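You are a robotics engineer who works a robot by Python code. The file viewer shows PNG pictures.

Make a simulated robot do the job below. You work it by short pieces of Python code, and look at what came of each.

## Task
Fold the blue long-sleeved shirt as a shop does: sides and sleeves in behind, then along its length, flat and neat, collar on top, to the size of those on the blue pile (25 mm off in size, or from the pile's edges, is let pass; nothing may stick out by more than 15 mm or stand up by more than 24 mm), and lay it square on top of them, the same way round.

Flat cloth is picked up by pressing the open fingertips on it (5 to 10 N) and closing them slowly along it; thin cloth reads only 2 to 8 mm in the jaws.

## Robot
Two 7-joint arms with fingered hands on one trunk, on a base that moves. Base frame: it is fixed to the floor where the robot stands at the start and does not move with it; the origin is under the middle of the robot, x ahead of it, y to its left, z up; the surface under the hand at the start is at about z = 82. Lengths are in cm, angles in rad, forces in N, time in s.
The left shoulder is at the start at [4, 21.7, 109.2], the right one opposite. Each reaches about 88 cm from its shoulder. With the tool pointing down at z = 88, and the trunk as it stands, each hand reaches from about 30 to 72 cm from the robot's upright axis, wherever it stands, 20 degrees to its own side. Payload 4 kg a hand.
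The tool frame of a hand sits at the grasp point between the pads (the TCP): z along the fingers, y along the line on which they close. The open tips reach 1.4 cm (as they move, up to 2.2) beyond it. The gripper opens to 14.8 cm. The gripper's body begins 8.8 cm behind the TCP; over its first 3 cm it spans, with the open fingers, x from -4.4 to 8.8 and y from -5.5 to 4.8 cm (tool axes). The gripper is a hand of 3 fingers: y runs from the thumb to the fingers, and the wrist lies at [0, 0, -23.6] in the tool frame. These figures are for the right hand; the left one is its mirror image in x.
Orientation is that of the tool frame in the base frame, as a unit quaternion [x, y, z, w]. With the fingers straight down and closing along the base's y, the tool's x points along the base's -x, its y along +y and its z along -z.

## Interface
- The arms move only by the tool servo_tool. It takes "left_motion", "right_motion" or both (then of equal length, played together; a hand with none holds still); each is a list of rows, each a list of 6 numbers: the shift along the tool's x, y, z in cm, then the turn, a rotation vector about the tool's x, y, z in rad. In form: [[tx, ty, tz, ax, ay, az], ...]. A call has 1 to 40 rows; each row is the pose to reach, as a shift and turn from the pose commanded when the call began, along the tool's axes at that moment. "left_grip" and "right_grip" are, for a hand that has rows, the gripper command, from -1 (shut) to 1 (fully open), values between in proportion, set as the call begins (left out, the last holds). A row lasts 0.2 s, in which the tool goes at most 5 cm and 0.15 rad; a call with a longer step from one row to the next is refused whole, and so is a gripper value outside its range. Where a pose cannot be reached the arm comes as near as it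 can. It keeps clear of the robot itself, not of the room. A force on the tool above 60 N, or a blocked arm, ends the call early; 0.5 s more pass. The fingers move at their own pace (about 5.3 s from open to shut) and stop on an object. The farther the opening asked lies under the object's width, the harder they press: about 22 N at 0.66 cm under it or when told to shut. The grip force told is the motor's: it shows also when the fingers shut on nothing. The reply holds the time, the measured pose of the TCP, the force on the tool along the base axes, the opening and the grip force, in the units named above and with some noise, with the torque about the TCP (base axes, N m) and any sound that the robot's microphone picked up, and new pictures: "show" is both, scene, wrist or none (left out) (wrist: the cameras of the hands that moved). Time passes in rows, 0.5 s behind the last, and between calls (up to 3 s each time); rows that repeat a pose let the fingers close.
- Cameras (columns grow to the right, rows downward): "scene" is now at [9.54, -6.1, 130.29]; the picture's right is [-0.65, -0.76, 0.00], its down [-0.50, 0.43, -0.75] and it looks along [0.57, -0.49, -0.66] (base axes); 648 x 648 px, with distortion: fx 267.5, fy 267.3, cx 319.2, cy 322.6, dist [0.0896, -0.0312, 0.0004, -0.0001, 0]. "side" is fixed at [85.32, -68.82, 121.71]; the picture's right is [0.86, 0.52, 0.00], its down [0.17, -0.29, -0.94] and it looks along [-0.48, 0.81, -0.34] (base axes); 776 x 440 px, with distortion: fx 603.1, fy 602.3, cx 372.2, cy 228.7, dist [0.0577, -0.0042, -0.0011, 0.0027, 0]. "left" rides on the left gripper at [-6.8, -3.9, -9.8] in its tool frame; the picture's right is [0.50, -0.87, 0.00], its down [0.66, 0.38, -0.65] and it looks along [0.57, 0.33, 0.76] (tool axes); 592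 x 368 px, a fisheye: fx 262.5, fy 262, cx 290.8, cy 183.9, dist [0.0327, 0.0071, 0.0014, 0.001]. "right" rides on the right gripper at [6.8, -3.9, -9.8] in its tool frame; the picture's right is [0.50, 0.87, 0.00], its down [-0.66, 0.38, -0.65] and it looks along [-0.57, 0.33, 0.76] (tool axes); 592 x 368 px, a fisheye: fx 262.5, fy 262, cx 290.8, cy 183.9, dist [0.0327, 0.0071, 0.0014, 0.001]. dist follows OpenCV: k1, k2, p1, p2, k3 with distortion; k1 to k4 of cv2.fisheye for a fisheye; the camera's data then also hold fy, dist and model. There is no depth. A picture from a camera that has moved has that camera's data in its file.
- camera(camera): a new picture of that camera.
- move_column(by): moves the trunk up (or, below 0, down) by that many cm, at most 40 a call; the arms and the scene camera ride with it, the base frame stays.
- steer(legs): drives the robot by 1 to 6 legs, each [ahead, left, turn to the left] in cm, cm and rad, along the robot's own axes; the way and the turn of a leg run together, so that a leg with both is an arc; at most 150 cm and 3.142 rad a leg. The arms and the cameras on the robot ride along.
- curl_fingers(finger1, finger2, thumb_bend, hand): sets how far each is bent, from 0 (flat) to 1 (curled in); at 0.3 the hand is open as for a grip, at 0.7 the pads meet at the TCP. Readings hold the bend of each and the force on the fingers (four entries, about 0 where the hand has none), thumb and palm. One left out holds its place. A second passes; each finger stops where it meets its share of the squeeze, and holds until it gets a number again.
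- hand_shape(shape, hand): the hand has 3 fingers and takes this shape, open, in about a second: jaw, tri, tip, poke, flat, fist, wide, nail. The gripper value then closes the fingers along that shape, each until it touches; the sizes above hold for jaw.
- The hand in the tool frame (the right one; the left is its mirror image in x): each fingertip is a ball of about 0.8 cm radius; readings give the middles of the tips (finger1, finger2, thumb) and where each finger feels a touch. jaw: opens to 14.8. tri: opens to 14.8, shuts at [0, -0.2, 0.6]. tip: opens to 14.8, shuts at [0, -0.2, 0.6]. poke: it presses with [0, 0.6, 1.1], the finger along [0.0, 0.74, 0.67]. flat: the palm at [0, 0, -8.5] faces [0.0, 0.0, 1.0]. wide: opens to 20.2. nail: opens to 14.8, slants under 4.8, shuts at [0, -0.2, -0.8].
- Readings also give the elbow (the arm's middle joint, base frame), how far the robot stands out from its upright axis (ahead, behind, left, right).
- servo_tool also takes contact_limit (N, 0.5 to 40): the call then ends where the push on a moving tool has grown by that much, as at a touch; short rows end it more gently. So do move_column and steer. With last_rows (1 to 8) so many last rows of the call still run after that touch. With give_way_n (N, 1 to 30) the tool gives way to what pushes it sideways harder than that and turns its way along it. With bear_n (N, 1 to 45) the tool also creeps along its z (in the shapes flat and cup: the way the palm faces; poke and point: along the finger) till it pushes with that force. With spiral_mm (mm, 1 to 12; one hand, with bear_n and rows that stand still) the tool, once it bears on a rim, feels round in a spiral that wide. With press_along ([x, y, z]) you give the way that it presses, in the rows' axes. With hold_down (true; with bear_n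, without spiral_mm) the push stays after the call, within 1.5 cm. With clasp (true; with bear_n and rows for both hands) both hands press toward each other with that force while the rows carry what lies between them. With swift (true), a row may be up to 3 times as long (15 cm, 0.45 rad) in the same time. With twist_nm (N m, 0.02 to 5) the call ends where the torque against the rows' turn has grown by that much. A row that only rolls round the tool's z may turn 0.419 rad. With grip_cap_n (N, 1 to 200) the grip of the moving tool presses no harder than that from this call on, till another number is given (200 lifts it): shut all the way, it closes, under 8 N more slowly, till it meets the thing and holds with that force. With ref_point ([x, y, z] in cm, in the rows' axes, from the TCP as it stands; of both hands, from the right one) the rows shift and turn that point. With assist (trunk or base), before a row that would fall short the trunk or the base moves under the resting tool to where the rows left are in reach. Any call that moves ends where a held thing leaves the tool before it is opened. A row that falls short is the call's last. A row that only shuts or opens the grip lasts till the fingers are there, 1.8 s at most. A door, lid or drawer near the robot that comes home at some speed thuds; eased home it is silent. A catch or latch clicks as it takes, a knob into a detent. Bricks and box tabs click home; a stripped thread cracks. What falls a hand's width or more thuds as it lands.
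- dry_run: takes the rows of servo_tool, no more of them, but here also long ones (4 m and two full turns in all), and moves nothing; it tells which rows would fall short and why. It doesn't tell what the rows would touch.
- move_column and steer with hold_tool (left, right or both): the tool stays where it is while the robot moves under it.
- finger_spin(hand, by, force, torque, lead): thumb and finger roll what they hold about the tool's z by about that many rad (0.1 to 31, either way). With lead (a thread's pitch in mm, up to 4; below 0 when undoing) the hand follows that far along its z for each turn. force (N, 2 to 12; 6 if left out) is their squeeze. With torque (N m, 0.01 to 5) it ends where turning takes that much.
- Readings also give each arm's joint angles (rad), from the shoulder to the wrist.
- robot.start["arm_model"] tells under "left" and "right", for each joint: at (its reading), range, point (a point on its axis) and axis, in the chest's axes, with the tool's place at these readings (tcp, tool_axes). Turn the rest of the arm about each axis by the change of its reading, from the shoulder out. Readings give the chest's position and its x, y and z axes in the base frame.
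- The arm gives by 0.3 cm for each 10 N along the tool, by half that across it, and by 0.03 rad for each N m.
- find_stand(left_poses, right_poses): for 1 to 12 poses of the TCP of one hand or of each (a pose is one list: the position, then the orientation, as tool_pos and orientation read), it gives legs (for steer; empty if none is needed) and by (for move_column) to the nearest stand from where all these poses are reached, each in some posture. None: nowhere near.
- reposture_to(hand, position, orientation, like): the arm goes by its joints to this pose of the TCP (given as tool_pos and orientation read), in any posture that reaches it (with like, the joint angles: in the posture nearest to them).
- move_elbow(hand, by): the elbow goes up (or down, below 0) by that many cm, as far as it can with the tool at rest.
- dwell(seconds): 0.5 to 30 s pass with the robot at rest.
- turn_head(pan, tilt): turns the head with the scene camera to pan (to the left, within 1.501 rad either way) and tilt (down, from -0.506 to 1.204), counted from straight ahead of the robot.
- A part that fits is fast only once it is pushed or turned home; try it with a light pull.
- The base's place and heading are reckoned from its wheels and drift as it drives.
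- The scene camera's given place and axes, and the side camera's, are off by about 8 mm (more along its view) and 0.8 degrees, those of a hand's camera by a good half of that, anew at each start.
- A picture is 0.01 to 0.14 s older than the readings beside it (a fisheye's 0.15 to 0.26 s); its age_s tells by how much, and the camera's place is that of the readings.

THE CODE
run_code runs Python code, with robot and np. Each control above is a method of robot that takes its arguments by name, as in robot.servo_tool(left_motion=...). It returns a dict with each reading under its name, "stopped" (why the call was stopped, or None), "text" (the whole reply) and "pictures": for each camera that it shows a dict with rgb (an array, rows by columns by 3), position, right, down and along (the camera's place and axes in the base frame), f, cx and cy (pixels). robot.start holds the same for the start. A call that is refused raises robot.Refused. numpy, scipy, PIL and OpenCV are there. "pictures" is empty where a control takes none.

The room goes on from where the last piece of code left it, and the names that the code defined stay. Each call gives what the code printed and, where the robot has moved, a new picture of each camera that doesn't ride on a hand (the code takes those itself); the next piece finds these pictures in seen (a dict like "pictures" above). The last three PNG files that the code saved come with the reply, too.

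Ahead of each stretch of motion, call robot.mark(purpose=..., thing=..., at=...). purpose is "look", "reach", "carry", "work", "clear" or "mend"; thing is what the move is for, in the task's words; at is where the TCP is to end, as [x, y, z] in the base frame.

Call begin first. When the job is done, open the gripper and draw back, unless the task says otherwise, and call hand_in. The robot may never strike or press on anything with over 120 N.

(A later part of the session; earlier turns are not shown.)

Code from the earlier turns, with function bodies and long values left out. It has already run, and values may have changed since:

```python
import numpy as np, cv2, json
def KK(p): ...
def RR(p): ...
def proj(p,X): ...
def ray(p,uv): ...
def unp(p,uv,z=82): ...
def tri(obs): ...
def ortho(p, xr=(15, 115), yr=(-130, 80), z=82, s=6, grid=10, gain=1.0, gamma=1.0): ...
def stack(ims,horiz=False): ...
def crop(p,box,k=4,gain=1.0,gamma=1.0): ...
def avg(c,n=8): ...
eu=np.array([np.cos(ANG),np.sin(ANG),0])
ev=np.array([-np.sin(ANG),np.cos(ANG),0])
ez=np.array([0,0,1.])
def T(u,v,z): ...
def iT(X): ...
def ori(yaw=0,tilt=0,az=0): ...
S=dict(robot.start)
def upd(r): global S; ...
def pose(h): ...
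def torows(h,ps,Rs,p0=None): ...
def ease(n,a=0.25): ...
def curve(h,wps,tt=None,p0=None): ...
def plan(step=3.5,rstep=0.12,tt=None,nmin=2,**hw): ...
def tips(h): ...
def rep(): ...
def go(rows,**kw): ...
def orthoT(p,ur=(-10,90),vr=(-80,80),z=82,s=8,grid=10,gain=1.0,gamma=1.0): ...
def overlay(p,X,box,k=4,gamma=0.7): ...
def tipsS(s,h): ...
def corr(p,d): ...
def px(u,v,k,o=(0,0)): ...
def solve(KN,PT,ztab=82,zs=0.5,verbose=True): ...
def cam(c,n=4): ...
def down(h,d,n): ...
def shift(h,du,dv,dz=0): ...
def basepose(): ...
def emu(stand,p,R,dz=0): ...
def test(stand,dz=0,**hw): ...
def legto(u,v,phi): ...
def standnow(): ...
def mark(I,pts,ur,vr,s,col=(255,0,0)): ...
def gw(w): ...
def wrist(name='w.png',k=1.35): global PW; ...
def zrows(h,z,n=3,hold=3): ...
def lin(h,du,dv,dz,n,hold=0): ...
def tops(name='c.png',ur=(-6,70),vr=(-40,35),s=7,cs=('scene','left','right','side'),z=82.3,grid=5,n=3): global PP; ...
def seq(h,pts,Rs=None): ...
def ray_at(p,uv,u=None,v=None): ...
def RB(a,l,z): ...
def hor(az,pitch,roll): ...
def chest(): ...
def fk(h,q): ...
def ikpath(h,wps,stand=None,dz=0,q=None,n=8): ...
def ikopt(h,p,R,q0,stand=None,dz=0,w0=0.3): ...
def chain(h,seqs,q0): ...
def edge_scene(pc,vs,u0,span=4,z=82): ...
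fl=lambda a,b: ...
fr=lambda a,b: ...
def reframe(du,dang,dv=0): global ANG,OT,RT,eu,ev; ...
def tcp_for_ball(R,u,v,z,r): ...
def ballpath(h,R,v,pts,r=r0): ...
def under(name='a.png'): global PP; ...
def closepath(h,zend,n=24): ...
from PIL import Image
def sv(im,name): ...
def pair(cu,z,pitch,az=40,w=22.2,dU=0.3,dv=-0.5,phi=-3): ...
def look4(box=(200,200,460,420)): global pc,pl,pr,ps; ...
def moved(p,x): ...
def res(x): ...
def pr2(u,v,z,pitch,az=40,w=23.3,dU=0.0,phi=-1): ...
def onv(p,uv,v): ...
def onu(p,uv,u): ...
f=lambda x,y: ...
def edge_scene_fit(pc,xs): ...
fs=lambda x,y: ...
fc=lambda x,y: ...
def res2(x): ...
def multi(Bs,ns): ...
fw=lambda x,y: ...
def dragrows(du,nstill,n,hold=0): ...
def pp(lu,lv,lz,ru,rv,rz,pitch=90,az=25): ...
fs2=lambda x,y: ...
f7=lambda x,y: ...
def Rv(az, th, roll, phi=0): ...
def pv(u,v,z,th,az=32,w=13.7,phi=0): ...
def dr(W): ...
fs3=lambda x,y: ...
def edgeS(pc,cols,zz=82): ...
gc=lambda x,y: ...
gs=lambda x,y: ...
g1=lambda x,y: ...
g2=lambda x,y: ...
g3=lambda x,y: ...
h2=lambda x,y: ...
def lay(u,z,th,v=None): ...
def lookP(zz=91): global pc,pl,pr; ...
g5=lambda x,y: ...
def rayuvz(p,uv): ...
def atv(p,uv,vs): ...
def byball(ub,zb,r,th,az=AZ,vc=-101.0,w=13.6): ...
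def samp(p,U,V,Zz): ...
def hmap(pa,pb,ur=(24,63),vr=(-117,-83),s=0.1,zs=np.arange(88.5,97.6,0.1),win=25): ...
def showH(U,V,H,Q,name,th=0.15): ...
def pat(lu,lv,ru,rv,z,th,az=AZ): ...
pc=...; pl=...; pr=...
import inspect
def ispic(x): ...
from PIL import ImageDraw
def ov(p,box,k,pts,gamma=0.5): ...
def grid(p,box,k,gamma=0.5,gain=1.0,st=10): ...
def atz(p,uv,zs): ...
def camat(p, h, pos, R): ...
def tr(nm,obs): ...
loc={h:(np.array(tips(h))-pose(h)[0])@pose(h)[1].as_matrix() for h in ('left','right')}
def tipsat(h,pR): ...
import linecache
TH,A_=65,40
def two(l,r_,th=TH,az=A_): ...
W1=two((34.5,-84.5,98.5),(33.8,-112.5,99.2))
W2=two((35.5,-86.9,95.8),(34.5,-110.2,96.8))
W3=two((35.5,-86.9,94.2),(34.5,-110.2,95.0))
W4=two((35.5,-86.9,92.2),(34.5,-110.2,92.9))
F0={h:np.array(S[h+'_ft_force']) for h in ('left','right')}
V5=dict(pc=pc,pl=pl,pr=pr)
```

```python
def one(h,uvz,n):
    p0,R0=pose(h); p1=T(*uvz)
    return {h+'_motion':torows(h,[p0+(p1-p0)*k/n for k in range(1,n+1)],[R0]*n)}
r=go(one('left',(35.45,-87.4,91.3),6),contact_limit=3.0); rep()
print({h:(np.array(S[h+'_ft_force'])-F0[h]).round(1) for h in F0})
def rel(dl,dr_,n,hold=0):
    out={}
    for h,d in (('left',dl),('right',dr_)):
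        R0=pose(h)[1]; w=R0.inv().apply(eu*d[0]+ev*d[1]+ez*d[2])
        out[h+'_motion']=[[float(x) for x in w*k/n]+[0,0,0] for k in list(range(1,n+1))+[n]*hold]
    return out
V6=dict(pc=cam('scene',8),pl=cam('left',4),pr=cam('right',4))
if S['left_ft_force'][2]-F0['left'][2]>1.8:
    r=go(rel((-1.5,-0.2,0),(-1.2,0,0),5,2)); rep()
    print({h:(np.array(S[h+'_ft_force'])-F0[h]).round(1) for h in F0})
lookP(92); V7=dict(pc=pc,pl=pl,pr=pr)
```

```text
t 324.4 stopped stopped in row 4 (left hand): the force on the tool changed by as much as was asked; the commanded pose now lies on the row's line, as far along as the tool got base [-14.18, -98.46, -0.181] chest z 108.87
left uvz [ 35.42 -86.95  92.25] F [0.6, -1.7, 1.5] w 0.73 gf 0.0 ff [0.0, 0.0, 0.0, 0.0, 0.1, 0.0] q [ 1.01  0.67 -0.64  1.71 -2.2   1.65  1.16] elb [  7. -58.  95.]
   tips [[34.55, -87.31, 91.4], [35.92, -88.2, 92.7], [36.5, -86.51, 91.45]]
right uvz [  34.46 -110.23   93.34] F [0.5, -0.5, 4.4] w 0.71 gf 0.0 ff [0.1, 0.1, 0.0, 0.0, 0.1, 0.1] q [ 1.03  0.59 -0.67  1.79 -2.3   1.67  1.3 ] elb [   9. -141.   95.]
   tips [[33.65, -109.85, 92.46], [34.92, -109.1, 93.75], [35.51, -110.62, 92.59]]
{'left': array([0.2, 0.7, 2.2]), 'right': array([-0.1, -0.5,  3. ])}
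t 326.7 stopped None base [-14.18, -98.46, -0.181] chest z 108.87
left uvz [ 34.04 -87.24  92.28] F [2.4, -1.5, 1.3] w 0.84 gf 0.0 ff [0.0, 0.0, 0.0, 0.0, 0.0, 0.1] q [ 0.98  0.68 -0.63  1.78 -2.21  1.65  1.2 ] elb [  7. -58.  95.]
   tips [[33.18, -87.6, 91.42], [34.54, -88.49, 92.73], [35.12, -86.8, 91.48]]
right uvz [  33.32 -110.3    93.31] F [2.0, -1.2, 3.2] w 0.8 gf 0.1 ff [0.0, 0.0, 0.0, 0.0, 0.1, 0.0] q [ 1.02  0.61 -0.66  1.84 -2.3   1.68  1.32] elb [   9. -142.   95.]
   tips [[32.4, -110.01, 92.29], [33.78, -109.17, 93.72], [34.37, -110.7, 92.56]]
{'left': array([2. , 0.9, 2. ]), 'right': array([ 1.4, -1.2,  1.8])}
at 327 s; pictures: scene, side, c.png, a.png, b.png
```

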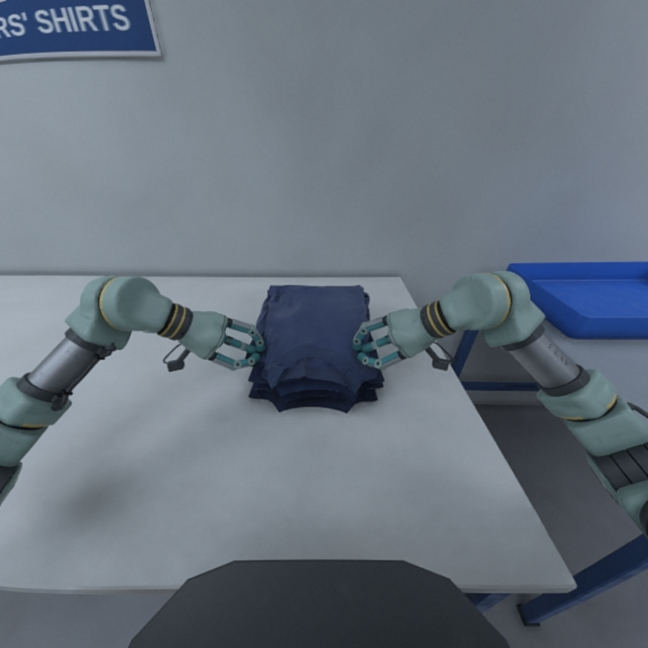

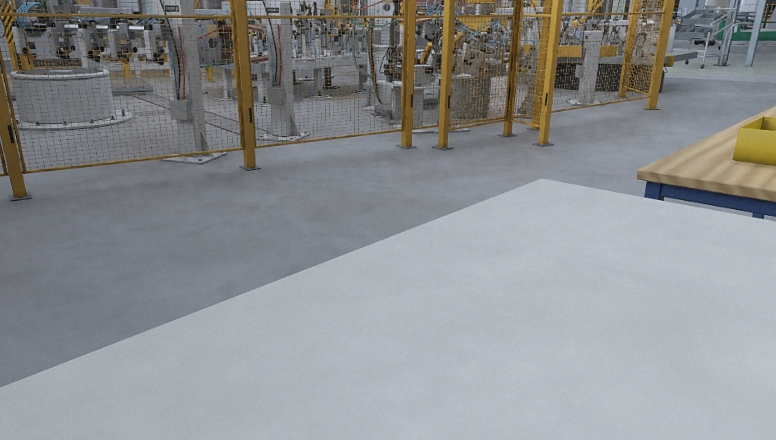

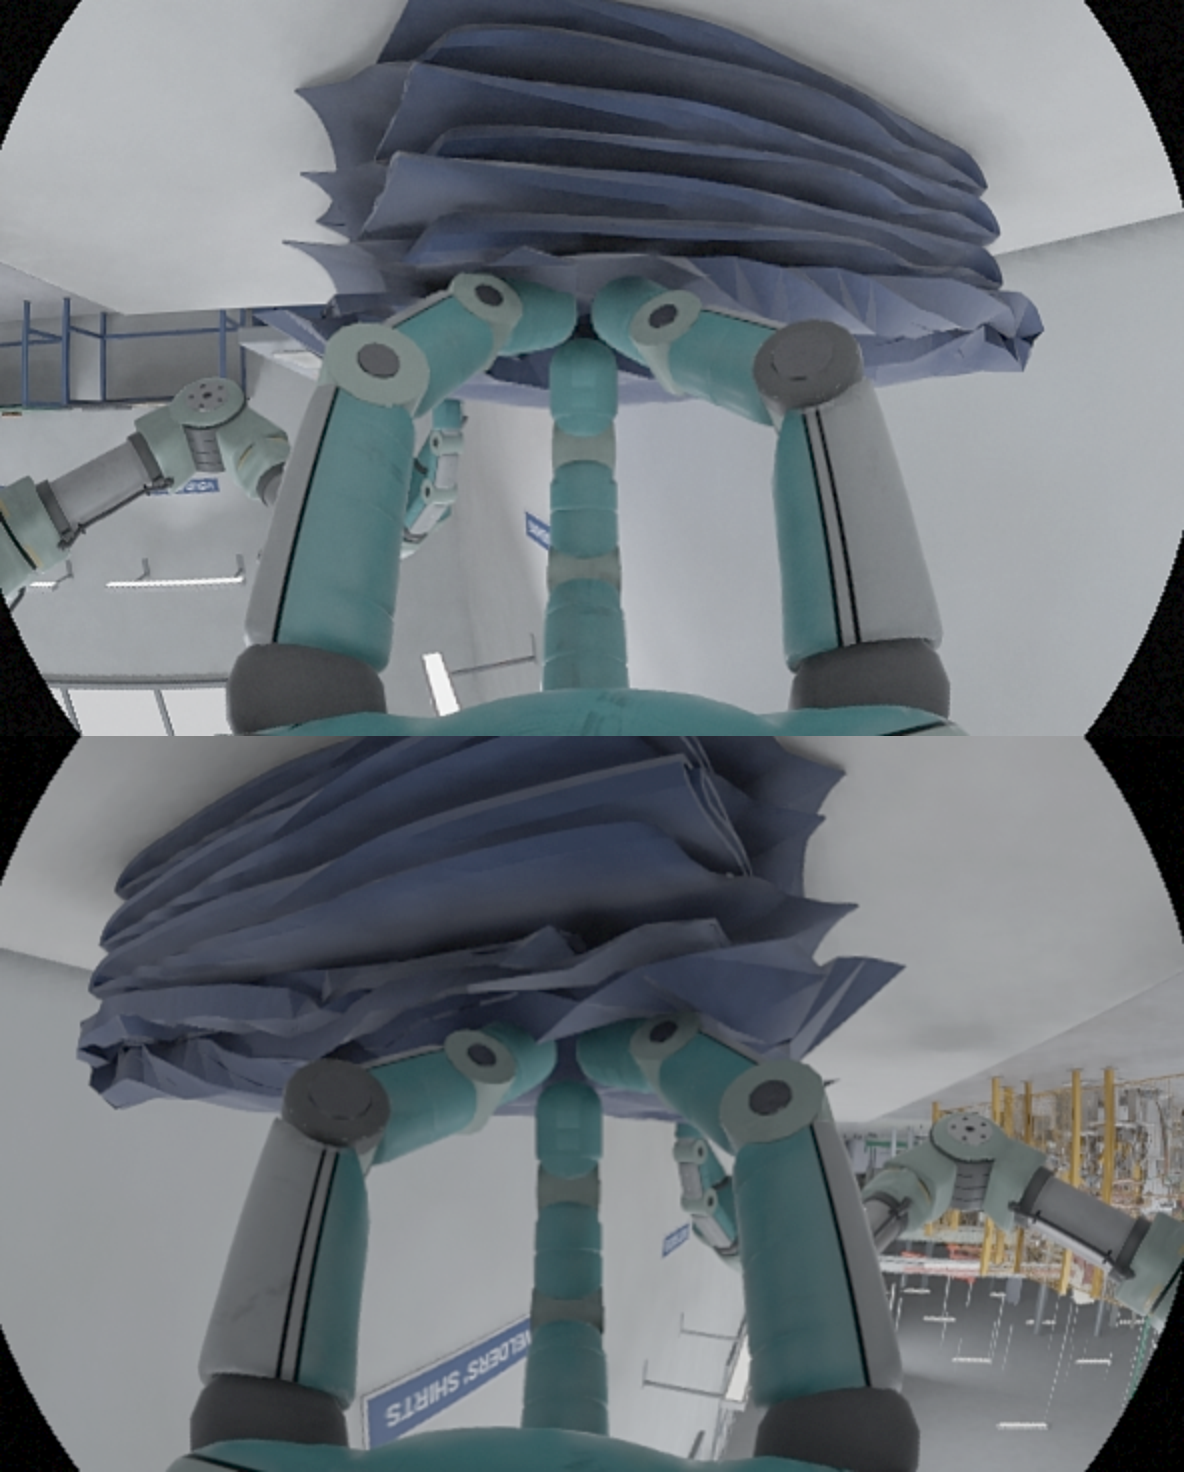

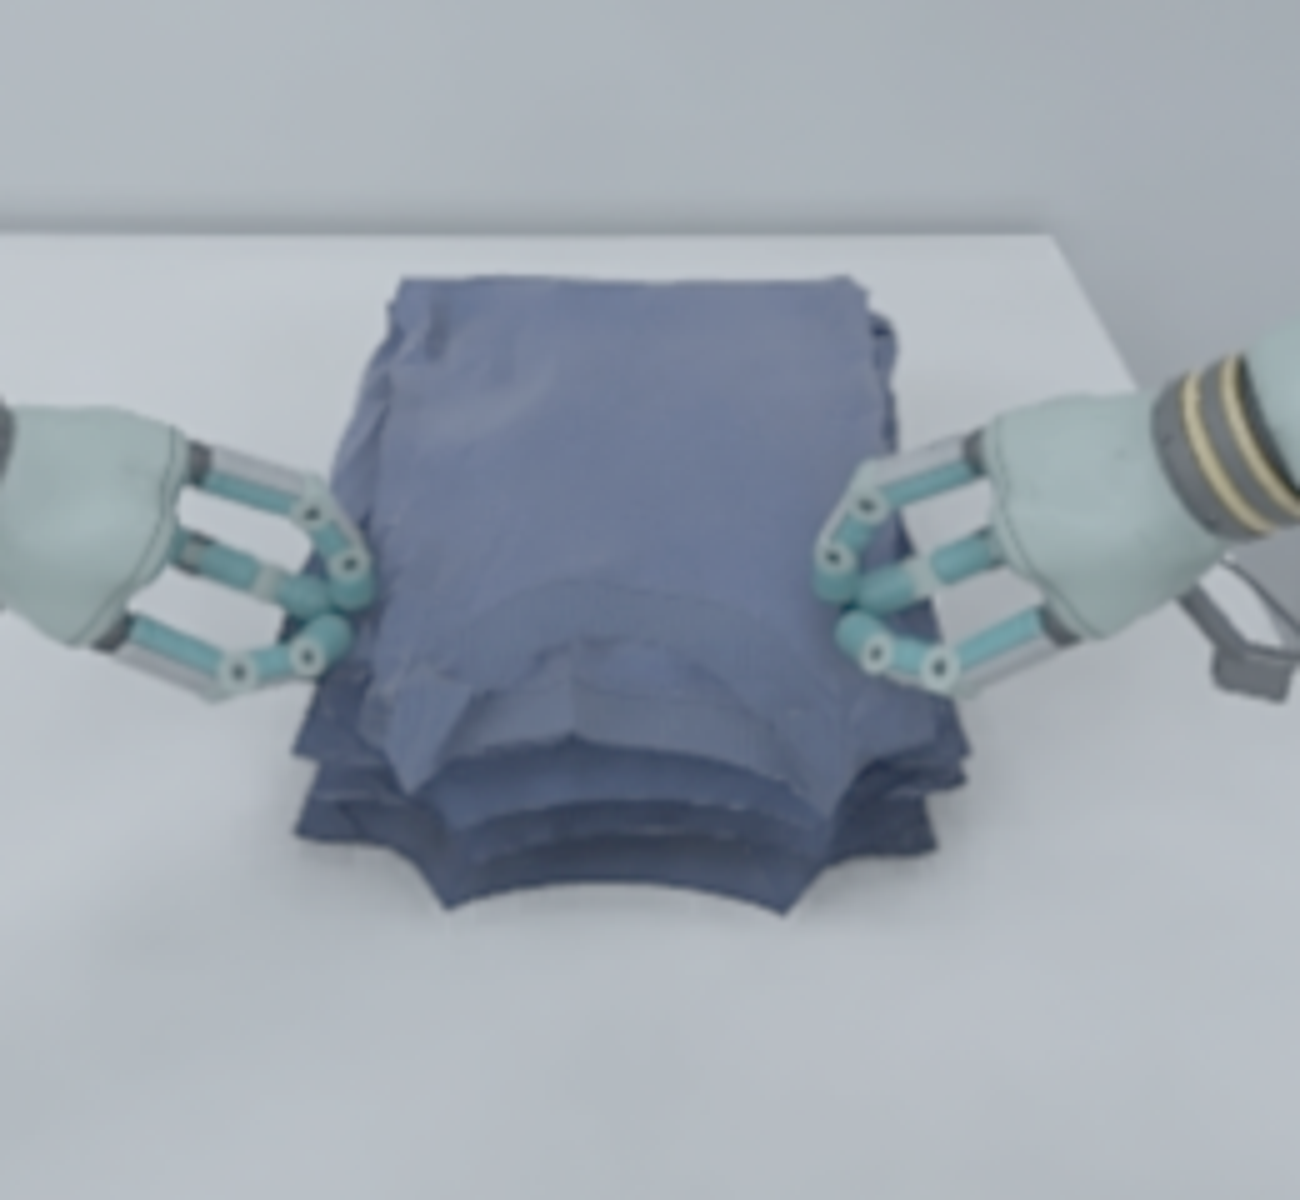

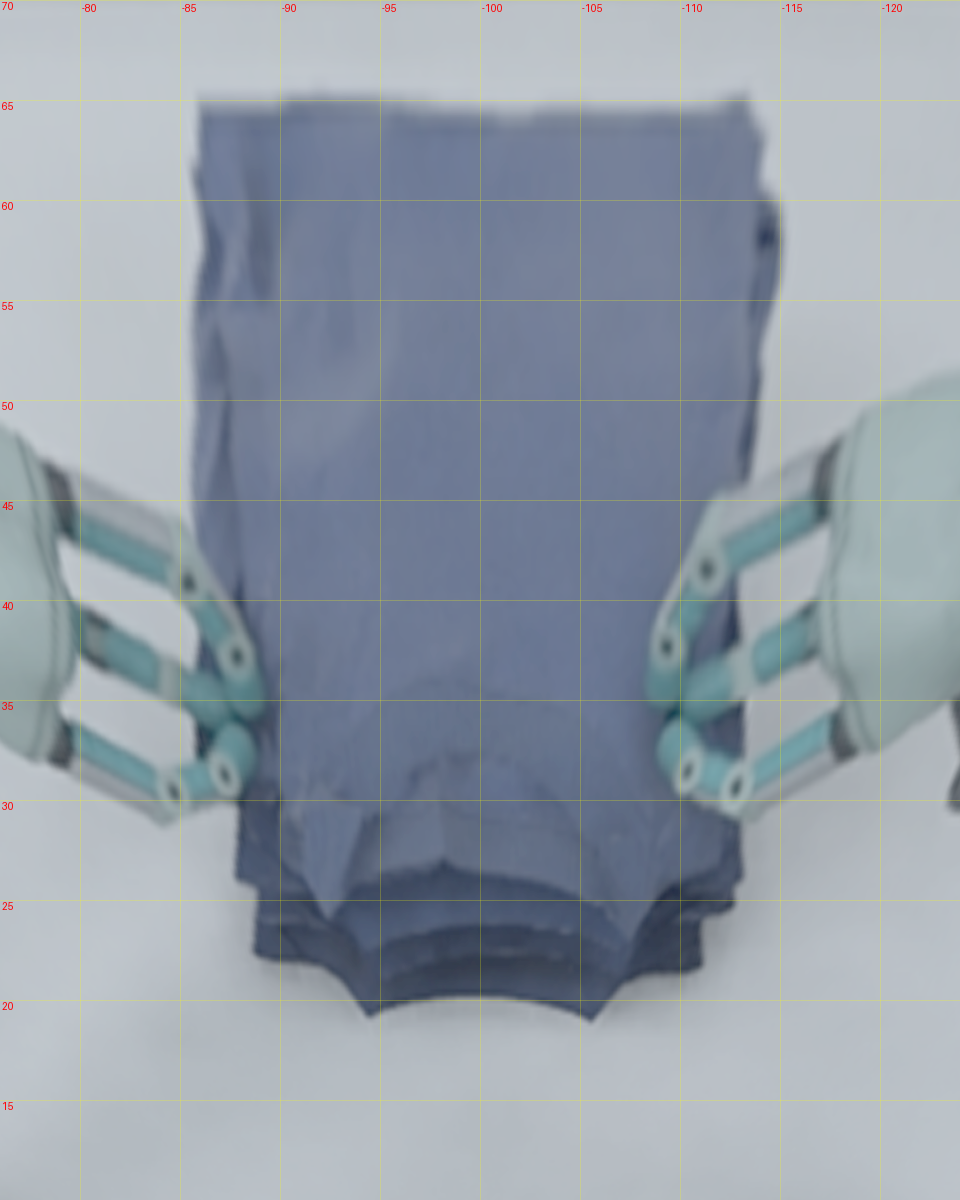

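```python
def dF(): return {h:np.array([(np.array(S[h+'_ft_force'])-F0[h])@e for e in (eu,ev,ez)]).round(1).tolist() for h in F0}
r=go(rel((0,0,-0.28),(0,0,-0.45),3,2),contact_limit=9); rep(); print(dF())
V8=dict(pc=cam('scene',8),pl=cam('left',4),pr=cam('right',4))
r=go(rel((-1.0,0,0),(-0.9,0,0),4,2)); rep(); print(dF())
lookP(92); V9=dict(pc=pc,pl=pl,pr=pr)
def side(p,v,ur=(20,66),zr=(82,98),s=30,gamma=0.5):
    U,Z=np.meshgrid(np.arange(ur[0],ur[1],1/s),np.arange(zr[1],zr[0],-1/s))
    im=samp(p,U,np.full(U.shape,v),Z); I=Image.fromarray(np.clip(255*(im/255.)**gamma,0,255).astype(np.uint8)); D=ImageDraw.Draw(I,'RGBA')
    for u in range(ur[0],ur[1],2): D.line([((u-ur[0])*s,0),((u-ur[0])*s,I.height)],fill=(255,255,0,45)); D.text(((u-ur[0])*s+2,2),str(u),fill=(255,0,0,255))
    for z in range(zr[0],zr[1],2): D.line([(0,(zr[1]-z)*s),(I.width,(zr[1]-z)*s)],fill=(255,255,0,45)); D.text((2,(zr[1]-z)*s-11),str(z),fill=(255,0,0,255))
    return np.asarray(I)
sv(np.vstack([side(V['pl'],-86,zr=(87,97)) for V in (V5,V7,V9)]+[side(V['pr'],-113,zr=(87,97),gamma=0.45) for V in (V5,V7,V9)]),'b.png')
```

```text
t 328.4 stopped None base [-14.18, -98.46, -0.181] chest z 108.88
left uvz [ 34.03 -87.16  92.2 ] F [1.9, -0.9, 5.4] w 0.72 gf 0.0 ff [0.0, 0.0, 0.0, 0.0, 0.1, 0.0] q [ 0.98  0.69 -0.63  1.78 -2.21  1.64  1.2 ] elb [  7. -58.  95.]
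   tips [[33.03, -87.72, 91.33], [34.52, -88.41, 92.65], [35.11, -86.72, 91.4]]
right uvz [  33.29 -110.3    93.04] F [1.4, -1.5, 5.8] w 0.83 gf 0.0 ff [0.0, 0.0, 0.0, 0.0, 0.0, 0.1] q [ 1.01  0.61 -0.66  1.84 -2.31  1.67  1.32] elb [   9. -142.   94.]
   tips [[32.42, -109.91, 92.13], [33.75, -109.17, 93.45], [34.34, -110.69, 92.3]]
{'left': [1.2, 1.7, 6.1], 'right': [1.1, -1.3, 4.4]}
t 330.0 stopped None base [-14.18, -98.46, -0.181] chest z 108.88
left uvz [ 33.12 -87.16  92.19] F [5.4, -2.6, 4.5] w 0.74 gf 0.0 ff [0.1, 0.0, 0.1, 0.0, 0.0, 0.0] q [ 0.96  0.7  -0.62  1.82 -2.21  1.64  1.22] elb [  6. -57.  94.]
   tips [[32.36, -87.46, 91.47], [33.62, -88.41, 92.64], [34.2, -86.72, 91.39]]
right uvz [  32.46 -110.33   92.94] F [2.4, -1.7, 5.9] w 0.83 gf 0.1 ff [0.1, 0.1, 0.1, 0.1, 0.1, 0.0] q [ 1.    0.62 -0.66  1.88 -2.31  1.67  1.35] elb [   8. -142.   94.]
   tips [[31.59, -109.94, 92.03], [32.92, -109.2, 93.35], [33.47, -110.78, 92.2]]
{'left': [5.0, 0.7, 5.2], 'right': [2.1, -1.4, 4.5]}
code143:9: RuntimeWarning: invalid value encountered in sqrt
  im=samp(p,U,np.full(U.shape,v),Z); I=Image.fromarray(np.clip(255*(im/255.)**gamma,0,255).astype(np.uint8)); D=ImageDraw.Draw(I,'RGBA')
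code143:9: RuntimeWarning: invalid value encountered in cast
  im=samp(p,U,np.full(U.shape,v),Z); I=Image.fromarray(np.clip(255*(im/255.)**gamma,0,255).astype(np.uint8)); D=ImageDraw.Draw(I,'RGBA')
code143:9: RuntimeWarning: invalid value encountered in power
  im=samp(p,U,np.full(U.shape,v),Z); I=Image.fromarray(np.clip(255*(im/255.)**gamma,0,255).astype(np.uint8)); D=ImageDraw.Draw(I,'RGBA')
at 331 s; pictures: scene, side, c.png, a.png, b.png
```

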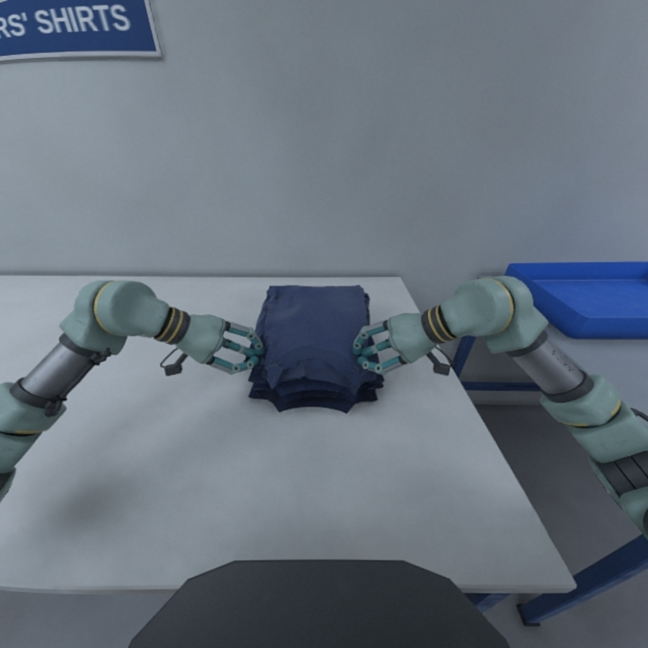

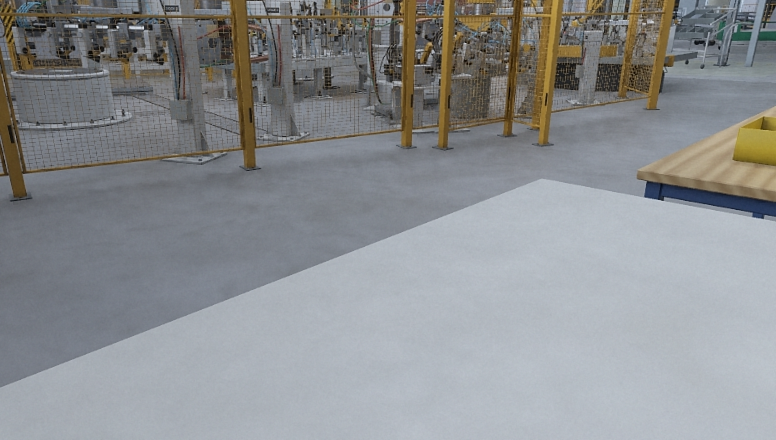

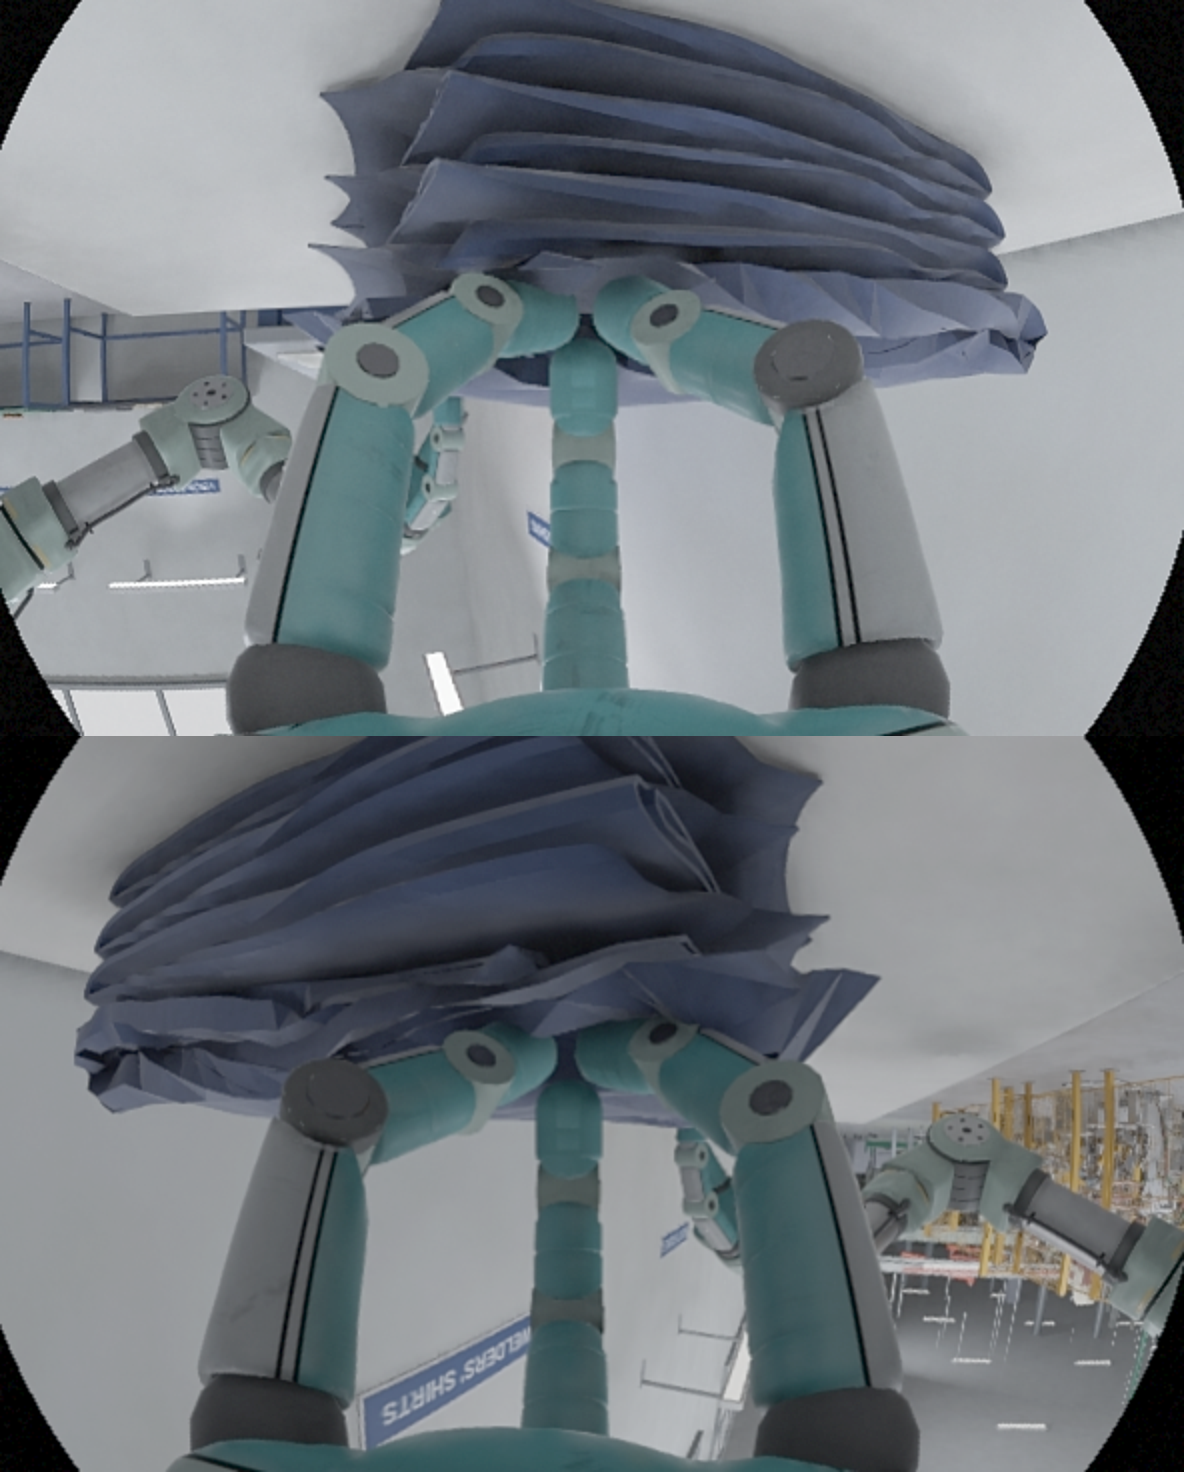

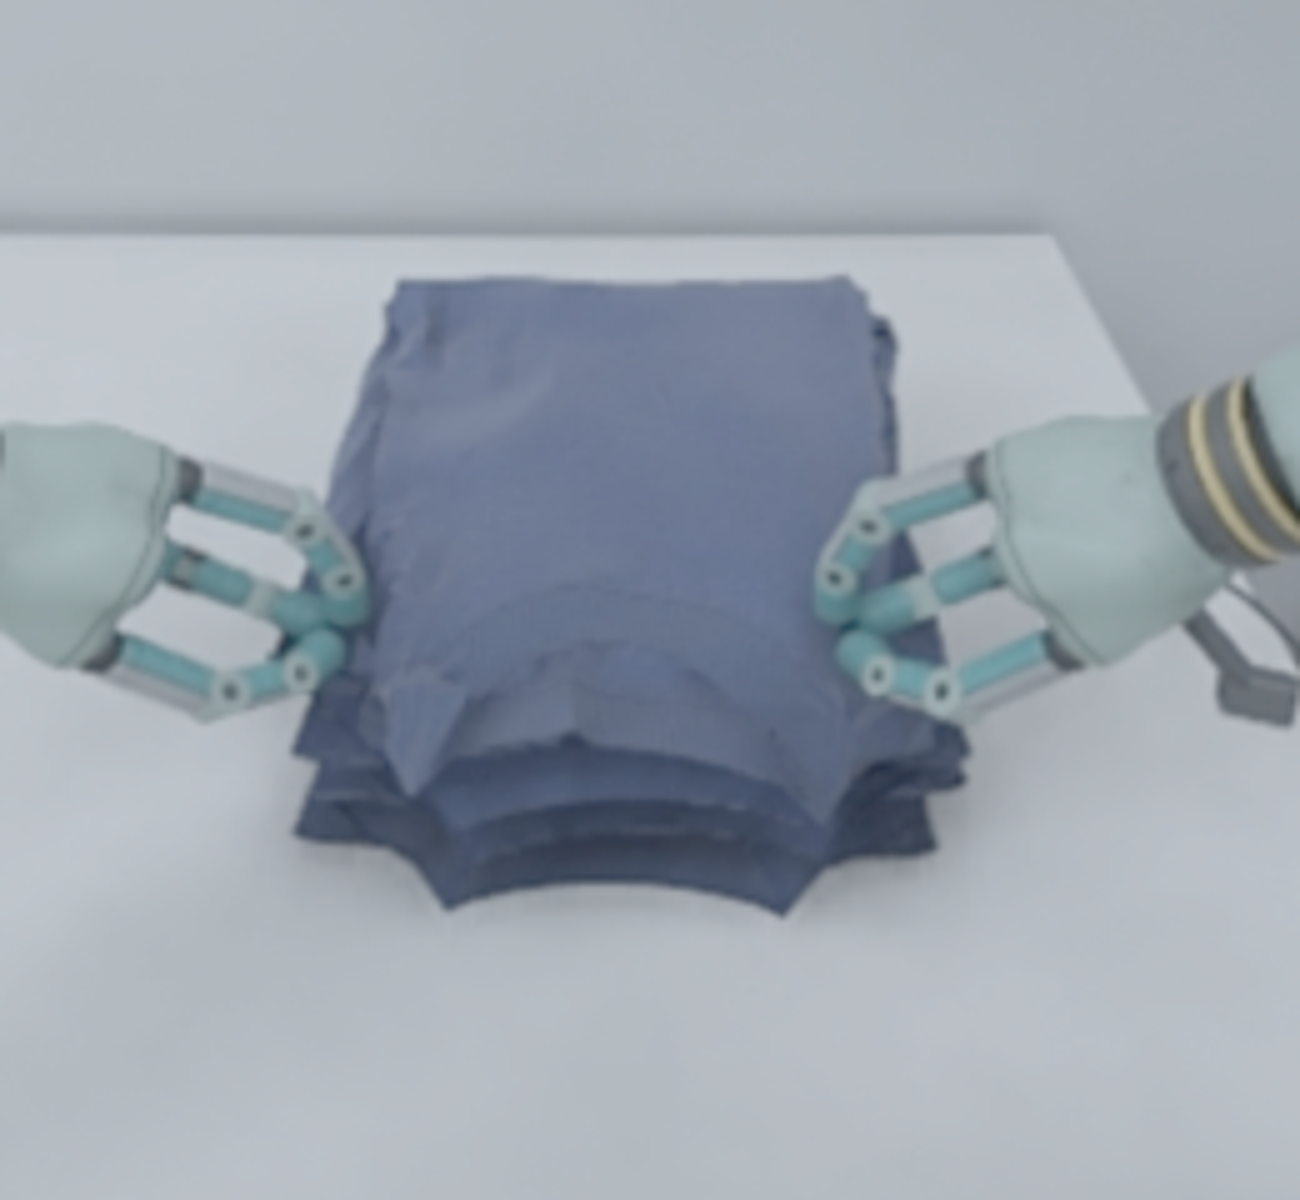

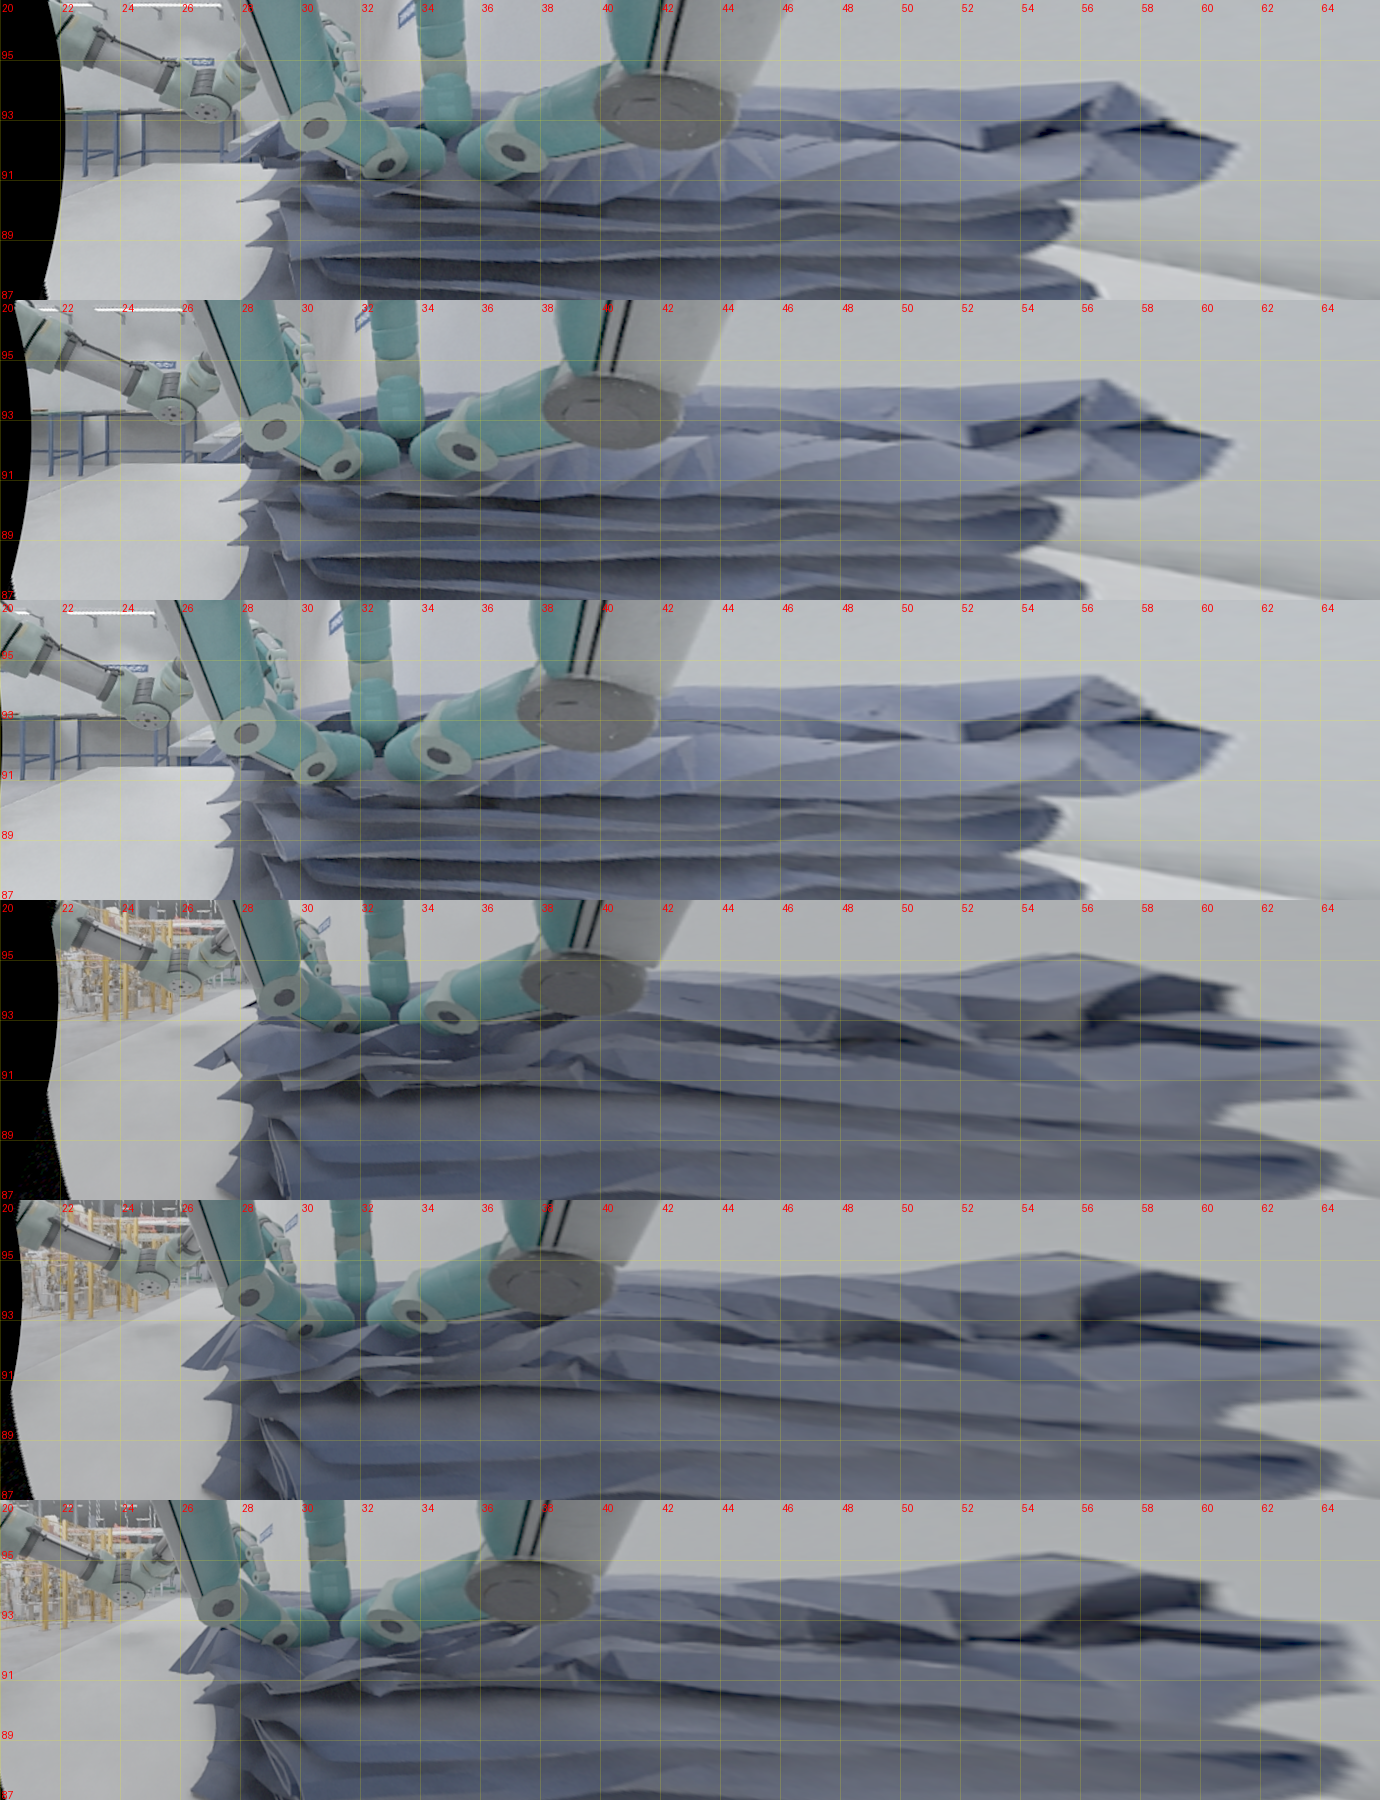

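```python
def poly(h,pts,ns,R=None):
    p0,R0=pose(h); P_=[]; a=p0
    for q_,n in zip(pts,ns):
        b=T(*q_); P_+= [a+(b-a)*k/n for k in range(1,n+1)]; a=b
    return torows(h,P_,[R0]*len(P_))
robot.mark(purpose="mend",thing="blue long-sleeved shirt (stroke the shoulders back so that the collar lines up with the pile)",at=[float(x) for x in T(35.4,-110.3,93.0)])
rows=dict(left_motion=poly('left',[(33.3,-87.1,92.7),(33.4,-87.3,95.2),(33.2,-89.5,96.6),(33,-92.2,96.2),(33,-92.4,94.0)],[1,2,2,2,3]),
          right_motion=poly('right',[(35.4,-110.3,93.1)],[10]))
r=go(rows); rep(); print(dF())
lookP(92); V10=dict(pc=pc,pl=pl,pr=pr)
sv(np.vstack([side(V['pl'],-92,zr=(87,97)) for V in (V5,V10)]+[side(V['pr'],-108,zr=(87,97),gamma=0.45) for V in (V5,V9,V10)]),'b.png')
```

```text
t 333.2 stopped None base [-14.18, -98.46, -0.181] chest z 108.87
left uvz [ 32.81 -92.49  93.79] F [0.5, -2.1, -0.8] w 0.73 gf 0.1 ff [0.0, 0.0, 0.1, 0.1, 0.0, 0.0] q [ 1.04  0.6  -0.69  1.85 -2.29  1.66  1.35] elb [  9. -60.  95.]
   tips [[31.93, -92.9, 92.93], [33.31, -93.74, 94.24], [33.89, -92.05, 92.99]]
right uvz [  35.18 -110.24   93.08] F [-2.6, -0.3, 4.4] w 0.9 gf 0.1 ff [0.0, 0.1, 0.1, 0.0, 0.0, 0.0] q [ 1.04  0.58 -0.68  1.75 -2.29  1.66  1.28] elb [   9. -141.   95.]
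   tips [[34.27, -110.01, 92.15], [35.64, -109.11, 93.49], [36.26, -110.71, 92.28]]
{'left': [0.0, 0.3, -0.1], 'right': [-3.1, -0.9, 3.0]}
at 333 s; pictures: scene, side, c.png, a.png, b.png
```

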